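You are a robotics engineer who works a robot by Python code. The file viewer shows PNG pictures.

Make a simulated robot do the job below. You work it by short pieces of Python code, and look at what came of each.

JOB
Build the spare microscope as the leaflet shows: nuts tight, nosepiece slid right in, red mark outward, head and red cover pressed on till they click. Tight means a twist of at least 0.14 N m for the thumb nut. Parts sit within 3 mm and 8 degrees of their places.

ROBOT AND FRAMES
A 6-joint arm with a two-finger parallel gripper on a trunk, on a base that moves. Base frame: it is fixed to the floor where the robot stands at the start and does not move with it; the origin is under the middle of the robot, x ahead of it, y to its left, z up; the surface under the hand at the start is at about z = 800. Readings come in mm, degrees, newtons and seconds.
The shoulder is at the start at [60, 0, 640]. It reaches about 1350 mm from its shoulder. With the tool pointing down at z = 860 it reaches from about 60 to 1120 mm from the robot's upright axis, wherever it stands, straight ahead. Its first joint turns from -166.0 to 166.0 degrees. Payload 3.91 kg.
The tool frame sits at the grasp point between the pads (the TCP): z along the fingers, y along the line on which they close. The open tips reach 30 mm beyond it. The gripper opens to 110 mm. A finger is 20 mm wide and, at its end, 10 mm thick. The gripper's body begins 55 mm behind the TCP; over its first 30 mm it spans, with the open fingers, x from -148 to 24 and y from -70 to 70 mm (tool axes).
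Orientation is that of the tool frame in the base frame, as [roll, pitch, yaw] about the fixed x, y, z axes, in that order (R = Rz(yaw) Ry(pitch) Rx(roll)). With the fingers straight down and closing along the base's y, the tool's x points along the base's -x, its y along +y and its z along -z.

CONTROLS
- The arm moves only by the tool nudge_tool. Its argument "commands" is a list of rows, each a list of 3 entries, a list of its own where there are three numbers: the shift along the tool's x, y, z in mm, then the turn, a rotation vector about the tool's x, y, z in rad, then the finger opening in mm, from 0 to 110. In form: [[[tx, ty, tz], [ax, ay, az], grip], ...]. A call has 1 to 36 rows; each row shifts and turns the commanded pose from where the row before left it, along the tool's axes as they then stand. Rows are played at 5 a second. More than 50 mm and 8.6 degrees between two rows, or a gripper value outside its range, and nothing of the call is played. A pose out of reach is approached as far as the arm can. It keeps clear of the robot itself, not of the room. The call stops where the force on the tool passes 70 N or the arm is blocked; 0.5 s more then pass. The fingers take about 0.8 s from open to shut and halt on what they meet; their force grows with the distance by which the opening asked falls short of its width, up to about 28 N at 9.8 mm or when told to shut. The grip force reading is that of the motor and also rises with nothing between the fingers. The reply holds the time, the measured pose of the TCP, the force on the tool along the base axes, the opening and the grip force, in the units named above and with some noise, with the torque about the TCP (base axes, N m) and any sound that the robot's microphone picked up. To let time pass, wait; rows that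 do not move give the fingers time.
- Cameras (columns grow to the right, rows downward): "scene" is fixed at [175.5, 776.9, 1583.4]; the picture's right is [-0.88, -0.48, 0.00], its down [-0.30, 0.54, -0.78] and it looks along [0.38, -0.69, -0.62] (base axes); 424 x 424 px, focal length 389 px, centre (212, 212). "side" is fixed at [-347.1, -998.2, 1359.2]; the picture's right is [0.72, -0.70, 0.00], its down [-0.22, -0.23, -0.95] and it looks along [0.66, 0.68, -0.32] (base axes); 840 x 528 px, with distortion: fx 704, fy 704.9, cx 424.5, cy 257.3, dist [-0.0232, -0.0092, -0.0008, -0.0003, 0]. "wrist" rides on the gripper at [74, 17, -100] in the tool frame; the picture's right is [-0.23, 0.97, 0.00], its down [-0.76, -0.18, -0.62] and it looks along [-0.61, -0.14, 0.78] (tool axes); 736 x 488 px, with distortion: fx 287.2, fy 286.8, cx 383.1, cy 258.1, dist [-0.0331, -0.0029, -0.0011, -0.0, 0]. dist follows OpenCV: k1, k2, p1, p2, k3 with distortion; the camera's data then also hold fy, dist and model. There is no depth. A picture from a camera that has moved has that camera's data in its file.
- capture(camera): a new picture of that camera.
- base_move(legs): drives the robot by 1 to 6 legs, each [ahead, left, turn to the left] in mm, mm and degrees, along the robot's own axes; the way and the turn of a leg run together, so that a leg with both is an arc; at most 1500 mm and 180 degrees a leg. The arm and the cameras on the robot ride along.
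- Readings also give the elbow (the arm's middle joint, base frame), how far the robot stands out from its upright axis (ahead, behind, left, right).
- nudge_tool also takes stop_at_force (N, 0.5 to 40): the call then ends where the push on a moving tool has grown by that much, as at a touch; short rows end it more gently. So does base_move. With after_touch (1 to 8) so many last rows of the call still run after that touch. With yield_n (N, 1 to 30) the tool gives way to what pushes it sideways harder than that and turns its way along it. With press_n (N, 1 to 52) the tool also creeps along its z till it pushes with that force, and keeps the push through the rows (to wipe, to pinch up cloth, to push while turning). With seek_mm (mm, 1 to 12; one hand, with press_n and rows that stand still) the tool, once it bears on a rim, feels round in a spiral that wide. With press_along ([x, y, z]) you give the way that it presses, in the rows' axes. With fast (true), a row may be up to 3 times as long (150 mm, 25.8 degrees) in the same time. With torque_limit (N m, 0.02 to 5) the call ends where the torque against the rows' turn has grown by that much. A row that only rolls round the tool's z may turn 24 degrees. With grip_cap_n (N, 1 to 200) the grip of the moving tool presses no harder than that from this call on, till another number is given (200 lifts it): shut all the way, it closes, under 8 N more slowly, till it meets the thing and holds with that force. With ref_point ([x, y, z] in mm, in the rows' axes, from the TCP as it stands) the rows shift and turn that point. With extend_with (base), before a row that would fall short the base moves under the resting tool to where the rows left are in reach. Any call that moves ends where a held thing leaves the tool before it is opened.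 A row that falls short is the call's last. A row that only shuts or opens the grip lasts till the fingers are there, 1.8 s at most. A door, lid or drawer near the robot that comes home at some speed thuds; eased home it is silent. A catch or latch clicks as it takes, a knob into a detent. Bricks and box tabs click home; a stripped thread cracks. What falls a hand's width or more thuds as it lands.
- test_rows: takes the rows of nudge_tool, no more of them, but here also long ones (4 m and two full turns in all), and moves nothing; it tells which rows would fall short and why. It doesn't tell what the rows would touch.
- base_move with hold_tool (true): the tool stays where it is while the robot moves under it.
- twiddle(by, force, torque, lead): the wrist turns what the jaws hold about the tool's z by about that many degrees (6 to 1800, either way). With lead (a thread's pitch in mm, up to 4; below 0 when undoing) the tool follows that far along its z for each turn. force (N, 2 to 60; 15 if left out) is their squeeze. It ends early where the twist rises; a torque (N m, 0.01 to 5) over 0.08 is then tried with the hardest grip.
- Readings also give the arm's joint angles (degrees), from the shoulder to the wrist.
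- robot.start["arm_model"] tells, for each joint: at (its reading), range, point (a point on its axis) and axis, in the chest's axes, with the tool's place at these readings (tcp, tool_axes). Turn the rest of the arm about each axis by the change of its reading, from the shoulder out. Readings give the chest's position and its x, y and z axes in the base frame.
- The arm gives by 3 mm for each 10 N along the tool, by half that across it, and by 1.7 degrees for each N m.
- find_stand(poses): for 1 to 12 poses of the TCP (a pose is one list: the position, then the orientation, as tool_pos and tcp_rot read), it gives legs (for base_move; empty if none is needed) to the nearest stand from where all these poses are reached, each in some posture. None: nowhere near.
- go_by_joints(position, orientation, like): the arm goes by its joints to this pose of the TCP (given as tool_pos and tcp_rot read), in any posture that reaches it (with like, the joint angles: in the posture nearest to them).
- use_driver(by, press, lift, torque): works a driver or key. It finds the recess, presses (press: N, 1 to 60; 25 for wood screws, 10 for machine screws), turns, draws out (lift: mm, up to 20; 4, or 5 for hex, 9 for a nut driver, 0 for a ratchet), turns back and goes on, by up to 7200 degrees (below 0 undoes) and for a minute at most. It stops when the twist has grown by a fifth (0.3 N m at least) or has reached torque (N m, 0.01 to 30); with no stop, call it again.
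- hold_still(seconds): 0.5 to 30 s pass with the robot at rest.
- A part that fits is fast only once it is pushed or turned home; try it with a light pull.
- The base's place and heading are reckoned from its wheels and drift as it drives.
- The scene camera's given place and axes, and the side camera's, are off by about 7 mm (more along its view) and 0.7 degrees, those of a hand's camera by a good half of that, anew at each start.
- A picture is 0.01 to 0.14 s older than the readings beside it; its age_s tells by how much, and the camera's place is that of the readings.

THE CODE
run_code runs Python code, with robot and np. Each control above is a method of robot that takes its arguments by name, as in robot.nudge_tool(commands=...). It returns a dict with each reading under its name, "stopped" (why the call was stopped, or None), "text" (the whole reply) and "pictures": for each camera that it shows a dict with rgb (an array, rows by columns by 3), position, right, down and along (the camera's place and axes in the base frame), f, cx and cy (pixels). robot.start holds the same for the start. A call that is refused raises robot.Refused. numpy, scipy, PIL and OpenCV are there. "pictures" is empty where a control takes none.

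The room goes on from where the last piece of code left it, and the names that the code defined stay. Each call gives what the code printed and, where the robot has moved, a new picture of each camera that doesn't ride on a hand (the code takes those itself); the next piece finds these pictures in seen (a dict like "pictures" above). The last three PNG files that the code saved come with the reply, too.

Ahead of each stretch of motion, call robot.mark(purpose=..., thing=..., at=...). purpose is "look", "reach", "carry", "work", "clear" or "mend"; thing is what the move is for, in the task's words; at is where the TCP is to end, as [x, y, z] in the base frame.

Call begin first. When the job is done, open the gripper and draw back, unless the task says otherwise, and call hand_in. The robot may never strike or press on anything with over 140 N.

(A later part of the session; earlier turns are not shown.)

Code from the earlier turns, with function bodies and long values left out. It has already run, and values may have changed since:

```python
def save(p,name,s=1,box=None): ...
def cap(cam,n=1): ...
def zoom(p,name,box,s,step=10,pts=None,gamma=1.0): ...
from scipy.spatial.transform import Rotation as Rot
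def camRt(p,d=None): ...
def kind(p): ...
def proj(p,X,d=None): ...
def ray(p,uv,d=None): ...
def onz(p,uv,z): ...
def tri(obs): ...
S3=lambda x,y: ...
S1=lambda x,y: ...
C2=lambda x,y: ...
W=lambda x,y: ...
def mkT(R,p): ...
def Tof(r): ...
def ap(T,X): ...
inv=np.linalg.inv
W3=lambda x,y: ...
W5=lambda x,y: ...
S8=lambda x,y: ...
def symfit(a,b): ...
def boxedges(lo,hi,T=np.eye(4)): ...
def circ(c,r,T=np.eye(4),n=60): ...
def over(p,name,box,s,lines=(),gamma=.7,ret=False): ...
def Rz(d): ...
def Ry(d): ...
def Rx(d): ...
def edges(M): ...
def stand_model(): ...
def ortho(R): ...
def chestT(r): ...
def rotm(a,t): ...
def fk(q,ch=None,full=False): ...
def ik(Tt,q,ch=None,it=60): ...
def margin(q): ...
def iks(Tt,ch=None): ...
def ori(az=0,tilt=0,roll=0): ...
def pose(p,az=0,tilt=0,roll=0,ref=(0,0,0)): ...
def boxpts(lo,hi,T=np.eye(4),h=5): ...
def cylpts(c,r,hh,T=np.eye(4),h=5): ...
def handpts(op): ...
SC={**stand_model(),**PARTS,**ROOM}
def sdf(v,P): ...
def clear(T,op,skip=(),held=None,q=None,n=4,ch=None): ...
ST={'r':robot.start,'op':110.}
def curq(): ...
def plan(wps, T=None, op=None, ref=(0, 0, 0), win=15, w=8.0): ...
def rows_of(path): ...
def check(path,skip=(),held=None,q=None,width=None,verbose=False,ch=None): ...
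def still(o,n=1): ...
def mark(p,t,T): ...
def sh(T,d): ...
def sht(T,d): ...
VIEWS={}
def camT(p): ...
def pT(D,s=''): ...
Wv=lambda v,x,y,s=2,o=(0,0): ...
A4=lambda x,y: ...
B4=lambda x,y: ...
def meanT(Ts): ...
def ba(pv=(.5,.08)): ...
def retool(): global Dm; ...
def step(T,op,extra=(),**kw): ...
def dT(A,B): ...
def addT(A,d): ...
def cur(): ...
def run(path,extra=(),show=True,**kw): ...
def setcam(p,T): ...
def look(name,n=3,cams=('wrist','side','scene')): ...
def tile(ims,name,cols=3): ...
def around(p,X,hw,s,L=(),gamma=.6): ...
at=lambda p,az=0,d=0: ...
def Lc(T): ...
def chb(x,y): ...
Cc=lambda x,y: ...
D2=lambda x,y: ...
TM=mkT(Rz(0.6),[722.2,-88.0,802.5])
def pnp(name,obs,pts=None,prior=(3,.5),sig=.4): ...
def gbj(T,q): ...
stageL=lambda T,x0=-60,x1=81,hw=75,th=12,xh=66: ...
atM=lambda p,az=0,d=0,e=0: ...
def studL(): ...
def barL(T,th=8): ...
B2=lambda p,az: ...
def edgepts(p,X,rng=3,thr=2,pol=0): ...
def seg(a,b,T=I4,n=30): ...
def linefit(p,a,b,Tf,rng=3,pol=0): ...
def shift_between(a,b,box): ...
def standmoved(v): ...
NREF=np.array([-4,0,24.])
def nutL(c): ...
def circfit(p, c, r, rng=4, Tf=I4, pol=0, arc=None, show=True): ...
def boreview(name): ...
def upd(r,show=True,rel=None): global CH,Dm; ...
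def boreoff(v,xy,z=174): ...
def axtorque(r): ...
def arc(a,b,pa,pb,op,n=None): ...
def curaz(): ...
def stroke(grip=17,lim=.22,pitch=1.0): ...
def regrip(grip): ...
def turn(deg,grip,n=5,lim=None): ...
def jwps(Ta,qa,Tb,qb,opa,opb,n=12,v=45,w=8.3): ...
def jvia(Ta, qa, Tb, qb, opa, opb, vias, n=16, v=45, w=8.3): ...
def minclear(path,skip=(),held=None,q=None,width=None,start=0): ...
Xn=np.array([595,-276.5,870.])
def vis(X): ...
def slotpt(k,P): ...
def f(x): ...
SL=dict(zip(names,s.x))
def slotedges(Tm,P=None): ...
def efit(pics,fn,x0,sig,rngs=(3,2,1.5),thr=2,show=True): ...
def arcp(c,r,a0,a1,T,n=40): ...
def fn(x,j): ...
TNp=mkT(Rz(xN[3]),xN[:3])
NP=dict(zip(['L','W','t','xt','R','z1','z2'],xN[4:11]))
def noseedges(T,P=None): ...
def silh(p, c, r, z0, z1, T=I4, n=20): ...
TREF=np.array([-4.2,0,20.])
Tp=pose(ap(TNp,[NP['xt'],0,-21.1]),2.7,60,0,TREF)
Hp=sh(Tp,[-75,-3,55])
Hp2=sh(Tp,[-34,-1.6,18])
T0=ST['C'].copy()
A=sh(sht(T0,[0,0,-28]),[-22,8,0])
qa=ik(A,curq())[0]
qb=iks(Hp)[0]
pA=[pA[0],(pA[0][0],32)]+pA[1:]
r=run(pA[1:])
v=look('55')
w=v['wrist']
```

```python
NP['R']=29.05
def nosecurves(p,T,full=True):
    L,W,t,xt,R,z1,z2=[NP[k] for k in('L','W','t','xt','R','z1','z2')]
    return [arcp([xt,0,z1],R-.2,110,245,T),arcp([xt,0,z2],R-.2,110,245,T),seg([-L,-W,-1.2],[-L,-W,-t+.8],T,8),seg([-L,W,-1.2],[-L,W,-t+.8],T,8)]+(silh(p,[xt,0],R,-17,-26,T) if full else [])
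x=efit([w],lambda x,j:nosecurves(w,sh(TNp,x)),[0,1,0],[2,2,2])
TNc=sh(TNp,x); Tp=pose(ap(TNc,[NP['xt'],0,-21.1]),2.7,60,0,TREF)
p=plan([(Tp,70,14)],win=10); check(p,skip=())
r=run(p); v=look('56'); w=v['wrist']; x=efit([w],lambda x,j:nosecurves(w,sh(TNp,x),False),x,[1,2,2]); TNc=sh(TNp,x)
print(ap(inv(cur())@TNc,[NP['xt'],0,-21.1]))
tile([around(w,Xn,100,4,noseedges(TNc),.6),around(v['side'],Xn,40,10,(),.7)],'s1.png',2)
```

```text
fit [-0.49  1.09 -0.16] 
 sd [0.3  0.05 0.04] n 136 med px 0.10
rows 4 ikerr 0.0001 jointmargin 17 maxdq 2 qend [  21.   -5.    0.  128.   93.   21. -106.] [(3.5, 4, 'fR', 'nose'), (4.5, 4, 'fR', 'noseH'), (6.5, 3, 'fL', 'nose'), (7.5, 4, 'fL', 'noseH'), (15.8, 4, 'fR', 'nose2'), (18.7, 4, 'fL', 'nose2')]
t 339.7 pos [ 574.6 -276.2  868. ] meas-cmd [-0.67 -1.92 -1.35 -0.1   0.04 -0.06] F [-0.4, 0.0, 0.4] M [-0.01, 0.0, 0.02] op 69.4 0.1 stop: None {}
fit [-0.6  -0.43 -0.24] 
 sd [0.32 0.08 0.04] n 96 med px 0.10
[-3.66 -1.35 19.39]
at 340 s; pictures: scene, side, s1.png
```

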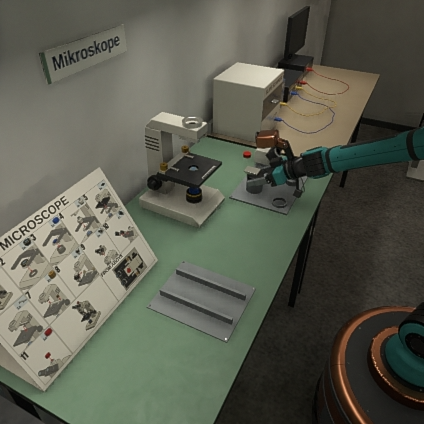

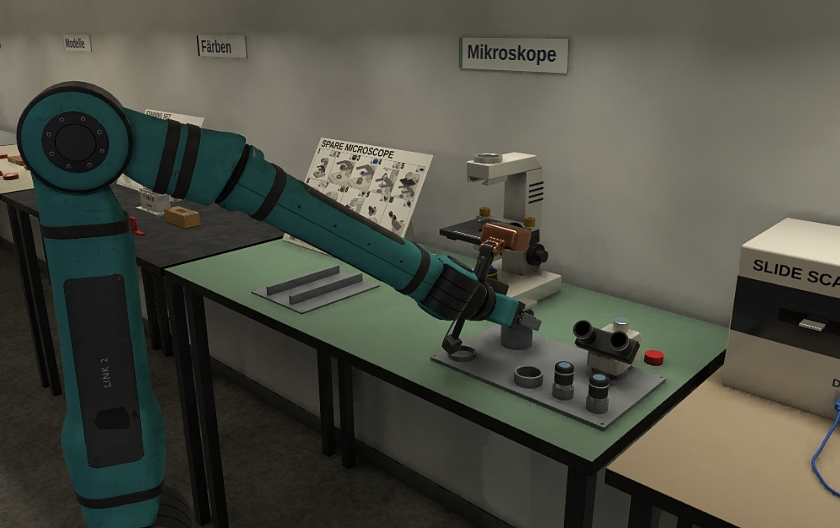

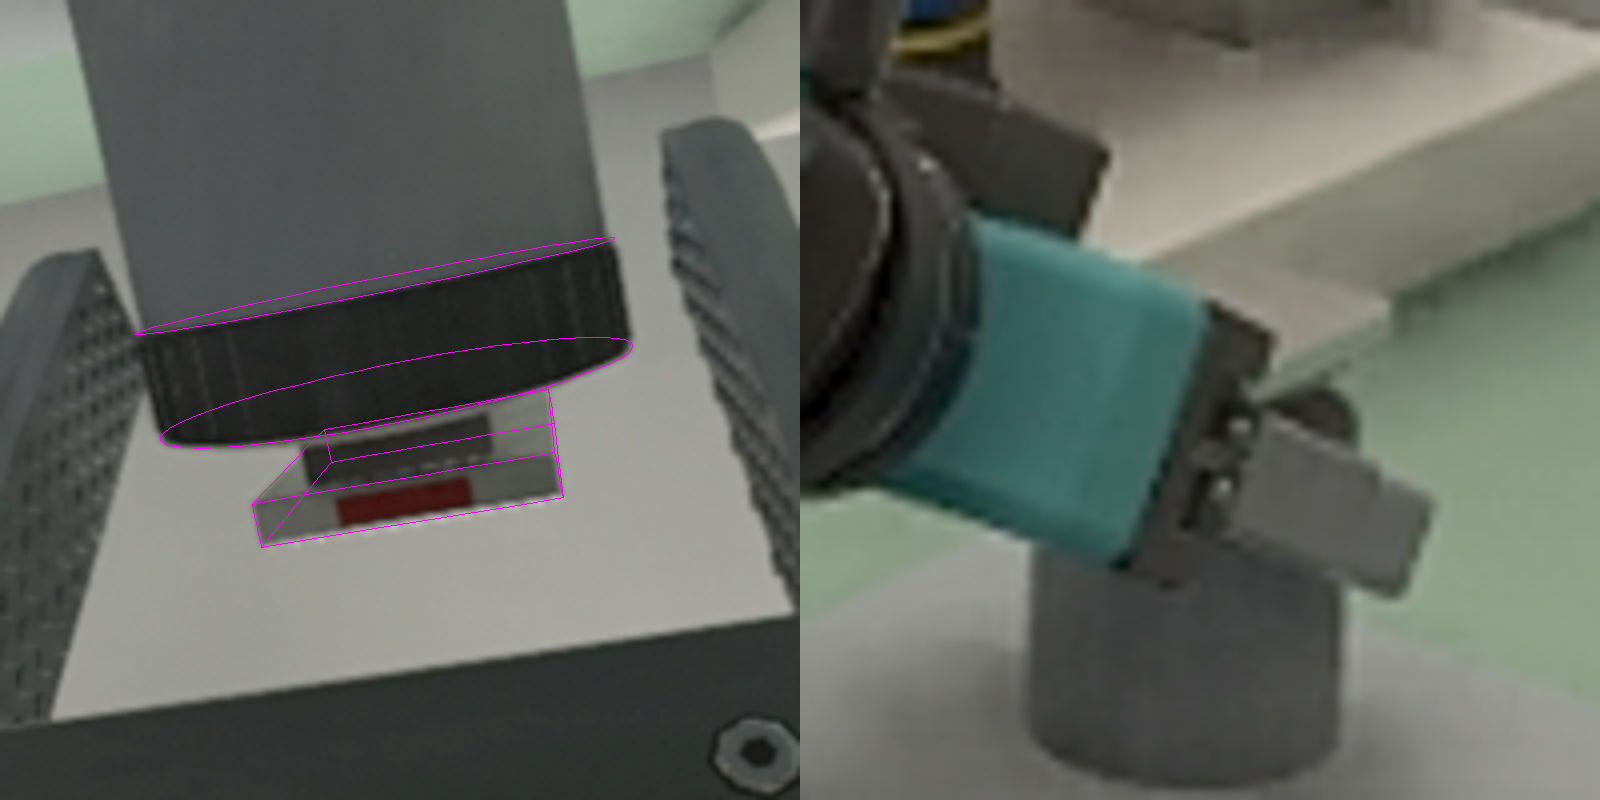

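```python
r=step(sh(sht(cur(),[0,-.8,0]),[0,0,-.3]),62,still(0,1))
v=look('57'); w=v['wrist']; x=efit([w],lambda x,j:nosecurves(w,sh(TNp,x),False),x,[1,2,2]); TNc=sh(TNp,x)
G=inv(cur())@TNc; print(ap(G,[NP['xt'],0,-21.1])); pT(G)
tile([around(w,Xn,100,4,noseedges(TNc),.6),around(v['side'],Xn,40,10,(),.7)],'s1.png',2)
```

```text
t 341.0 pos [ 574.3 -276.6  867.9] meas-cmd [-1.17 -1.46 -1.15 -0.01  0.07 -0.21] F [-0.1, -1.3, 1.2] M [-0.06, -0.05, -0.07] op 57.1 28.4 stop: None {}
fit [-0.37  0.17 -0.1 ] 
 sd [0.34 0.08 0.05] n 96 med px 0.10
[-4.17 -0.31 19.76]
 [-29.32  -0.23  21.17] [-179.86  -60.11  179.69]
at 341 s; pictures: scene, side, s1.png
```

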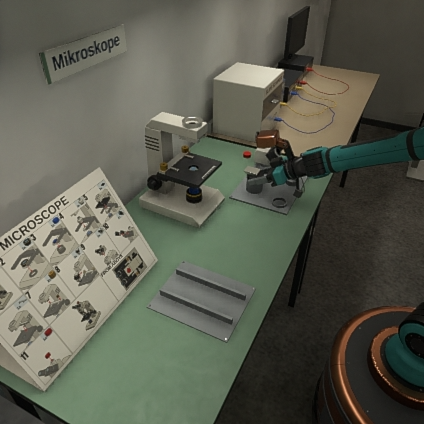

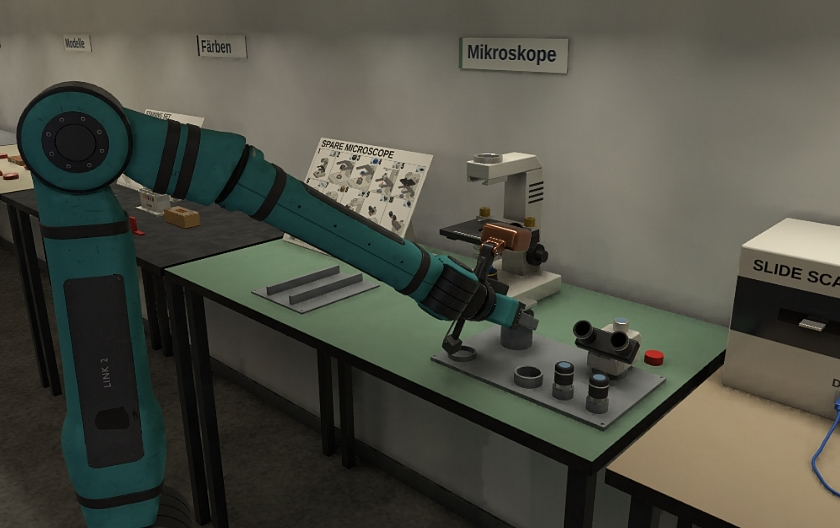

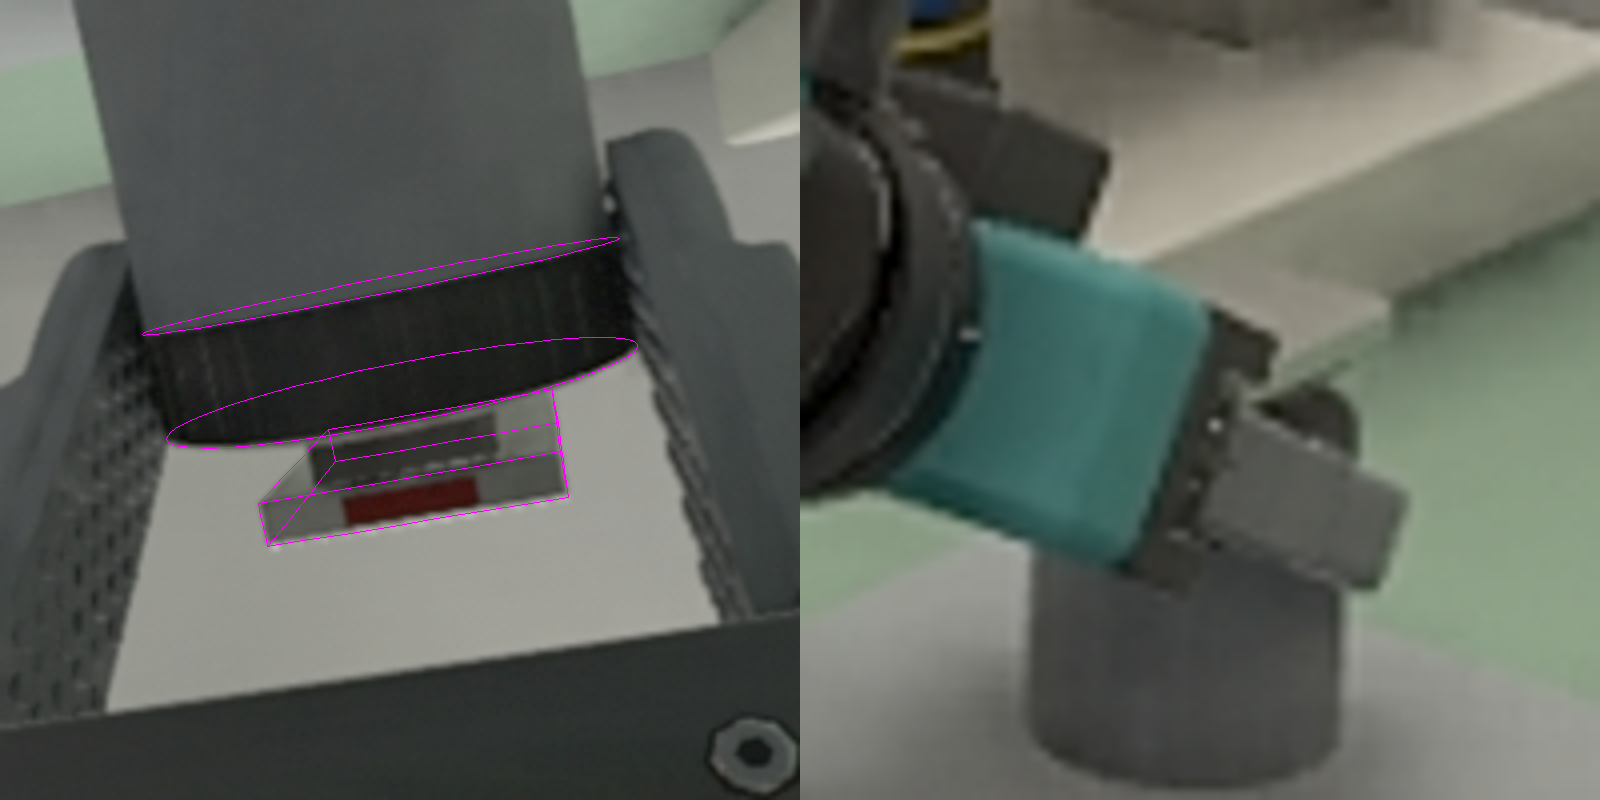

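```python
for k in('nose','nose2'): SC.pop(k,None)
heldP=np.vstack([boxpts([-24,-18,-6],[24,18,0],G),cylpts([NP['xt'],0,-27.5],29,13,G),cylpts([NP['xt'],0,-75],26,47,G)])
T0=cur(); T1=atM([-76,0,268.3-27],0)
mark('carry','nosepiece',atM([1,0,268.3],0))
r=run([(T0,0)]+[(sh(T0,[0,0,z]),0) for z in(3,7,12)],stop_at_force=12)
if not r['stopped']:
    p=plan([(sh(T0,[0,0,66]),0,18),(atM([-112,-70,200],1),0,42),(T1,0,28)],op=0,win=12)
    check(p,held=heldP,width=57,skip=('noseH',),verbose=True); m=minclear(p,held=heldP,width=57,start=4); print(m)
    if m[0]>3 and np.linalg.norm(r['ft_force'])<8:
        r=run(p); v=look('58'); w=v['wrist']; pT(inv(TM)@cur()@G)
        around(w,ap(cur()@G,[0,0,-10]),130,6,noseedges(cur()@G)+slotedges(TM),.7).save('s1.png')
```

```text
t 342.2 pos [ 573.7 -276.5  879.2] meas-cmd [-1.81 -1.36 -1.94  0.04  0.25 -0.07] F [-0.1, 0.1, -1.8] M [0.02, 0.04, -0.02] op 57.1 27.4 stop: None {}
0 [ 574. -276.  879.] [  21.   -5.    0.  128.   90.   21. -102.] [(11.5, 'held', 'tray'), (17.0, 'held', 'table')]
1 [ 574. -276.  887.] [  21.   -6.    0.  127.   87.   21. -100.] [(18.9, 'held', 'tray'), (24.4, 'held', 'table')]
2 [ 574. -277.  903.] [ 21.  -6.   0. 126.  83.  21. -94.] [(35.5, 'held', 'tray'), (41.0, 'held', 'table')]
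3 [ 574. -277.  920.] [ 21.  -7.   0. 125.  78.  21. -89.] [(84.8, 'fR', 'head2')]
4 [ 575. -267.  937.] [ 20.  -8.   0. 124.  73.  21. -83.] []
5 [ 576. -234.  953.] [ 16. -10.   0. 123.  65.  18. -73.] []
6 [ 577. -198.  970.] [ 12. -11.   0. 123.  53.  15. -59.] [(40.8, 'held', 'stage'), (60.7, 'held', 'forkR')]
7 [ 579. -164.  986.] [  7. -12.   0. 122.  37.  13. -40.] [(38.7, 'held', 'stage'), (54.9, 'held', 'forkR')]
8 [ 588. -140.  999.] [  4. -11.   0. 120.  22.  12. -24.] [(29.8, 'held', 'stage'), (45.8, 'held', 'forkR')]
9 [ 598. -119. 1011.] [  1. -11.   0. 118.   9.  13. -10.] [(19.0, 'held', 'stage'), (38.2, 'held', 'forkR')]
10 [ 609.  -98. 1024.] [ -1. -10.   0. 116.  -2.  14.   3.] [(11.6, 'held', 'stage'), (34.0, 'held', 'railR')]
11 [ 613.  -89. 1029.] [ -2. -10.   0. 115.  -7.  15.   7.] [(13.8, 'held', 'stage'), (26.9, 'held', 'railL')]
rows 11 ikerr 0.0001 jointmargin 19 maxdq 19 qend [ -2. -10.   0. 115.  -7.  15.   7.] [(11.5, 0, 'held', 'tray'), (11.6, 10, 'held', 'stage'), (17.0, 0, 'held', 'table'), (26.9, 11, 'held', 'railL'), (26.9, 11, 'held', 'railR'), (33.8, 11, 'held', 'arm')]
(11.6, 'held', 'stage', 10)
t 344.8 pos [ 613.1  -88.  1029.4] meas-cmd [-1.04 -0.64 -1.32 -0.05 -0.12 -0.24] F [-0.5, -0.6, -1.1] M [0.01, 0.03, 0.03] op 57.1 28.1 stop: None {}
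 [-76.24   0.7  241.94] [-0.07 -0.29 -0.13]
at 345 s; pictures: scene, side, s1.png
```

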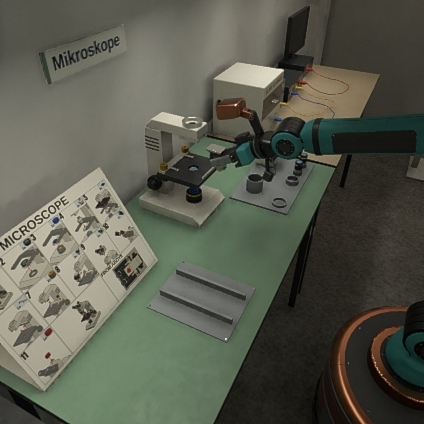

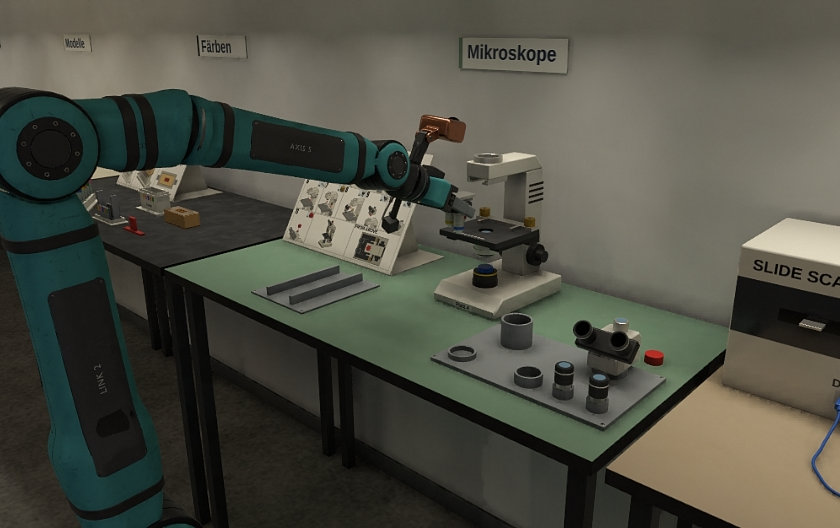

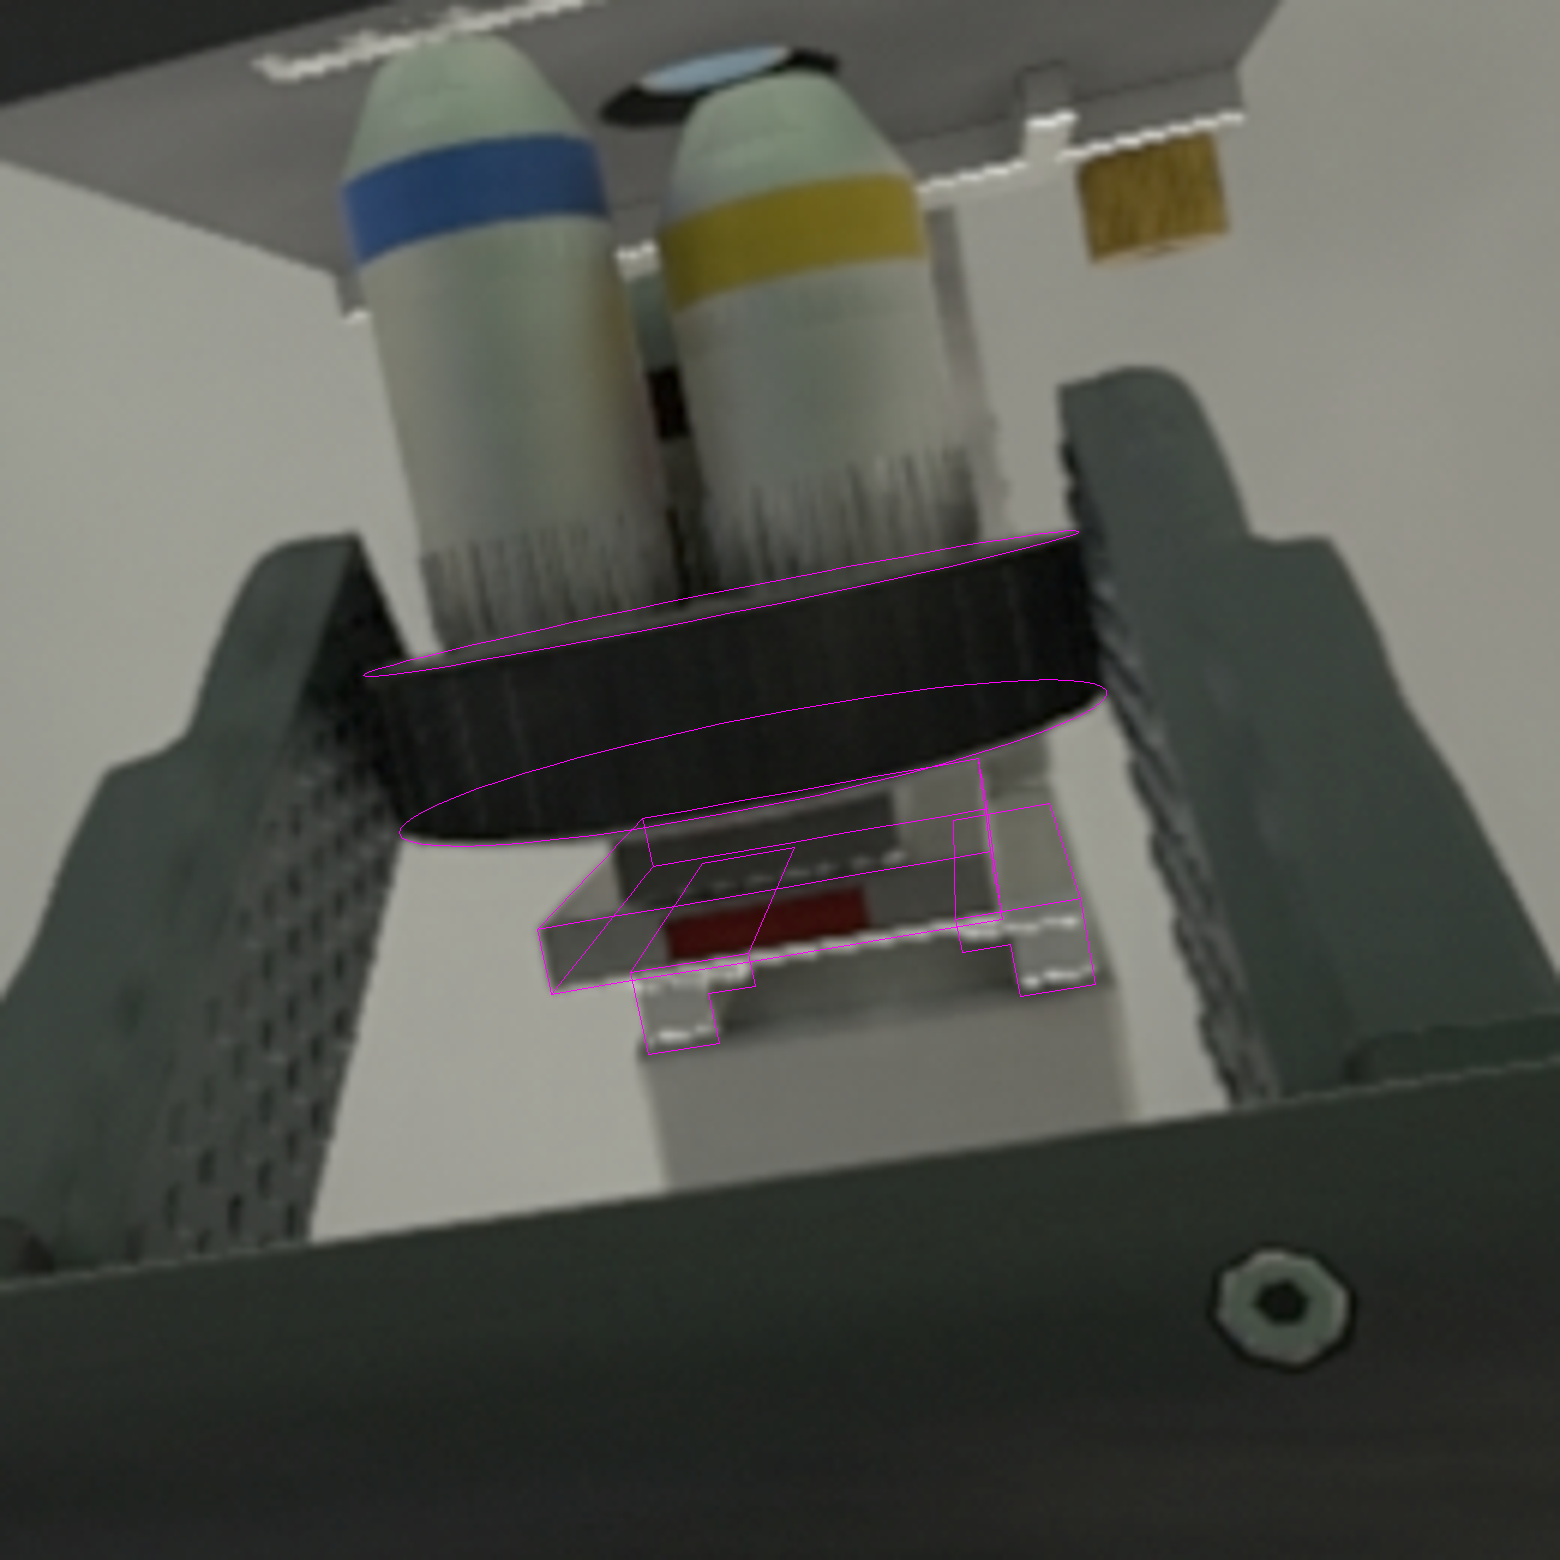

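```python
v=look('58',8); w=v['wrist']
def slotc(T):
    P=SL; xf=P['xf']
    return [seg([xf,-P['yi'],P['zl']+1],[xf,-P['yi'],P['zt']-1.5],T,8),seg([xf,P['yi'],P['zl']+1],[xf,P['yi'],P['zt']-1.5],T,8),
            seg([xf,-P['yi']+1,P['zl']],[xf,-P['yl']-1,P['zl']],T,7),seg([xf,P['yi']-1,P['zl']],[xf,P['yl']+1,P['zl']],T,7),
            seg([xf,-P['yi']-1,P['zt']],[xf,-P['yo']+1,P['zt']],T,10),seg([xf,P['yi']+1,P['zt']],[xf,P['yo']-1,P['zt']],T,10)]
xs=efit([w],lambda x,j:slotc(sht(TM,x)),[0,0,0],[1,2,2])
for k in('19','20','26','27'): efit([VIEWS[k]['wrist']],lambda x,j:slotc(sht(TM,x)),[0,0,0],[1,2,2])
def nosec2(T):
    L,W,t,xt,R,z1,z2=[NP[k] for k in('L','W','t','xt','R','z1','z2')]
    return [arcp([xt,0,z1],R-.2,110,245,T),arcp([xt,0,z2],R-.2,110,235,T),seg([-L,-W,-1.2],[-L,-W,-t+.8],T,8),seg([-L,W,-1.2],[-L,W,-t+.8],T,8),seg([-L+2,-W,-t],[L-14,-W,-t],T,20)]
xg=efit([w],lambda x,j:nosec2(cur()@G@mkT(Rot.from_rotvec(np.radians(x[3:])).as_matrix(),x[:3])),[0]*6,[.5,.5,.5,.5,.5,.5])
tile([around(w,ap(TM,[-31,0,264]),50,16,(),.8).crop((0,400,1600,1200)),around(w,ap(TM,[-31,0,264]),50,16,slotedges(sht(TM,xs)),.8).crop((0,400,1600,1200))],'s1.png',1)
around(v['side'],ap(TM,[-50,0,245]),45,16,slotedges(TM)+noseedges(cur()@G),.8).save('s2.png')
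```

```text
fit [ 0.02  0.25 -1.19] 
 sd [0.77 0.14 0.23] n 50 med px 0.18
fit [ 0.24 -0.58 -1.65] 
 sd [0.9  0.32 0.52] n 50 med px 0.11
fit [-0.14  0.17 -0.78] 
 sd [0.92 0.31 0.25] n 50 med px 0.18
fit [-0.27 -0.69 -0.13] 
 sd [0.59 0.32 0.43] n 50 med px 0.10
fit [-0.64  0.05 -0.41] 
 sd [0.59 0.32 0.59] n 50 med px 0.10
fit [ 0.26  0.04 -0.01 -0.1  -0.02  0.29] 
 sd [0.32 0.17 0.14 0.11 0.2  0.41] n 109 med px 0.11
at 345 s; pictures: s1.png, s2.png
```

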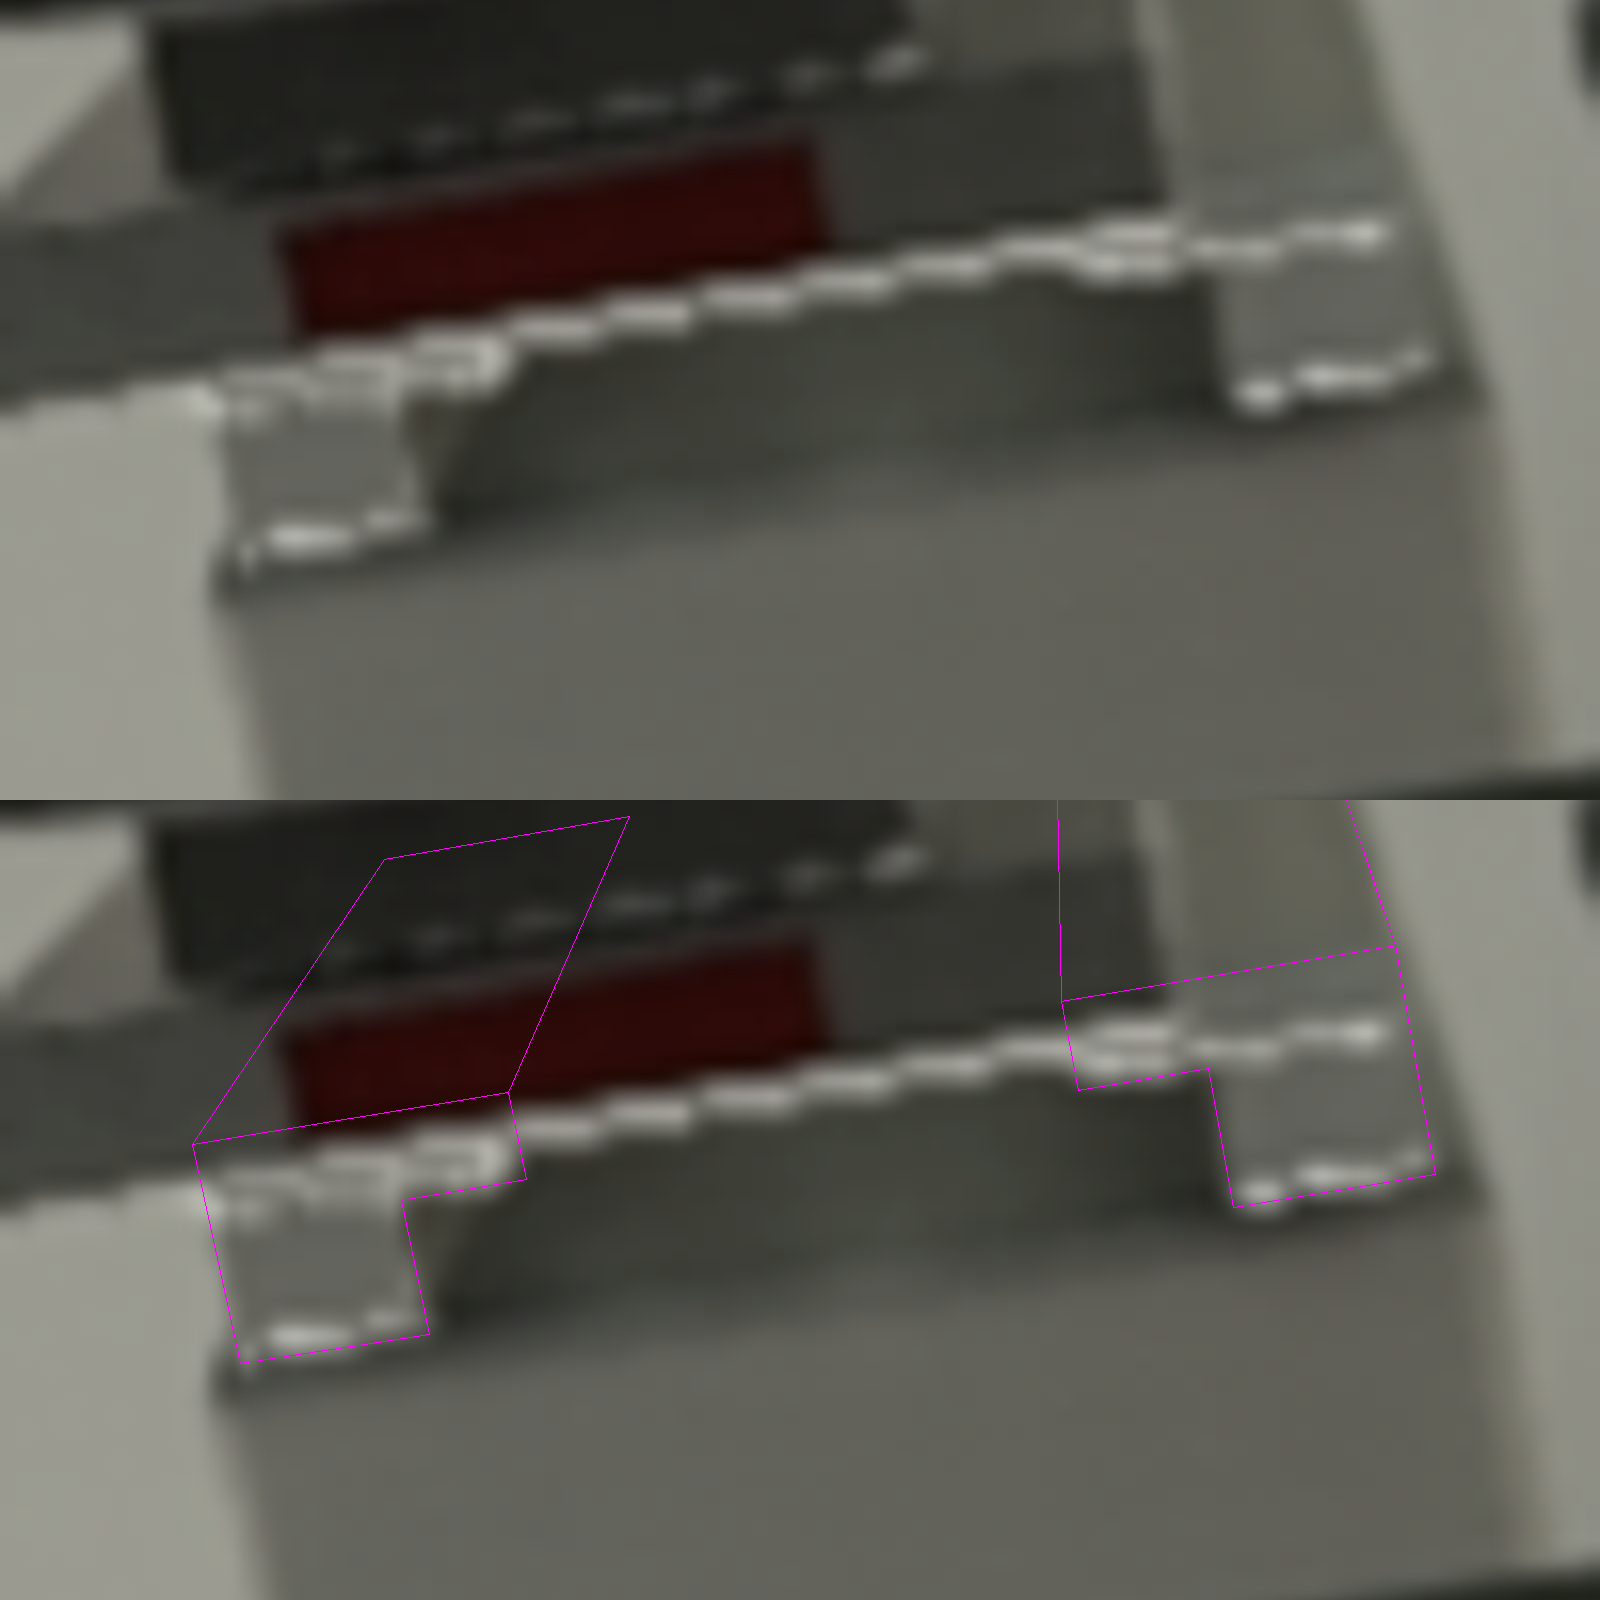

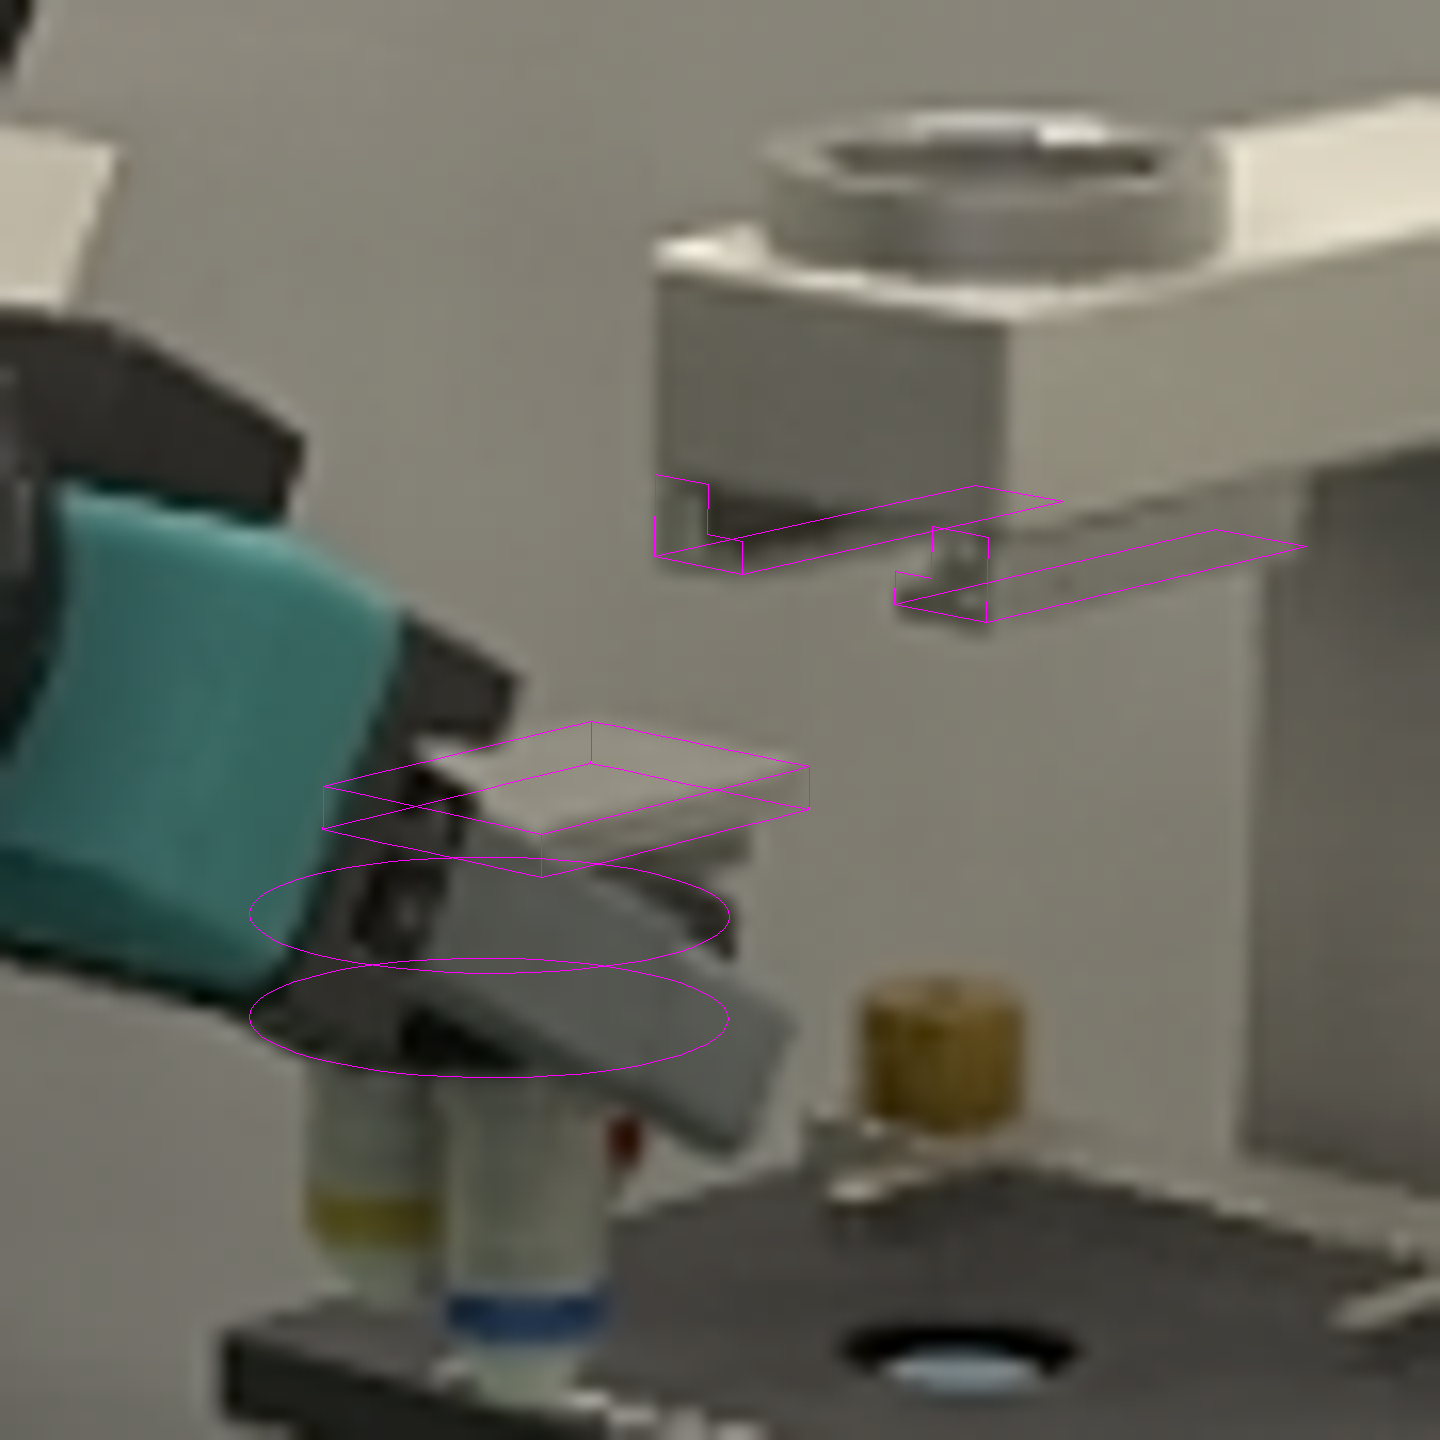

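```python
T1=atM([-59.5,.25,267.0],0)
p=plan([(atM([-69,.25,263],0),0,14),(T1,0,8)],op=0,win=10); check(p,held=heldP,width=57)
r=run(p); v=look('59',8); w=v['wrist']; pT(inv(TM)@cur()@G)
tile([around(w,ap(TM,[-31,0,270]),50,16,(),.8).crop((0,400,1600,1200)),around(w,ap(TM,[-31,0,270]),50,16,slotedges(sht(TM,xs))+noseedges(cur()@G),.8).crop((0,400,1600,1200))],'s1.png',1)
around(v['side'],ap(TM,[-40,0,262]),30,24,(),.8).save('s2.png')
```

```text
rows 4 ikerr 0.0000 jointmargin 32 maxdq 2 qend [ -2.  -8.   0. 111.  -5.  17.   6.] [(3.8, 4, 'held', 'arm'), (4.3, 4, 'held', 'railL'), (4.3, 4, 'held', 'railR'), (14.5, 0, 'held', 'stage'), (30.9, 4, 'held', 'hring'), (32.7, 4, 'fL', 'railL')]
t 345.9 pos [ 629.8  -88.3 1053.8] meas-cmd [-0.93 -0.68 -2.38 -0.01  0.06 -0.28] F [0.2, -0.5, -2.0] M [-0.01, 0.05, -0.04] op 57.1 27.7 stop: None {}
 [-59.38   0.33 266.09] [ 0.03  0.11 -0.05]
at 346 s; pictures: scene, side, s1.png, s2.png
```

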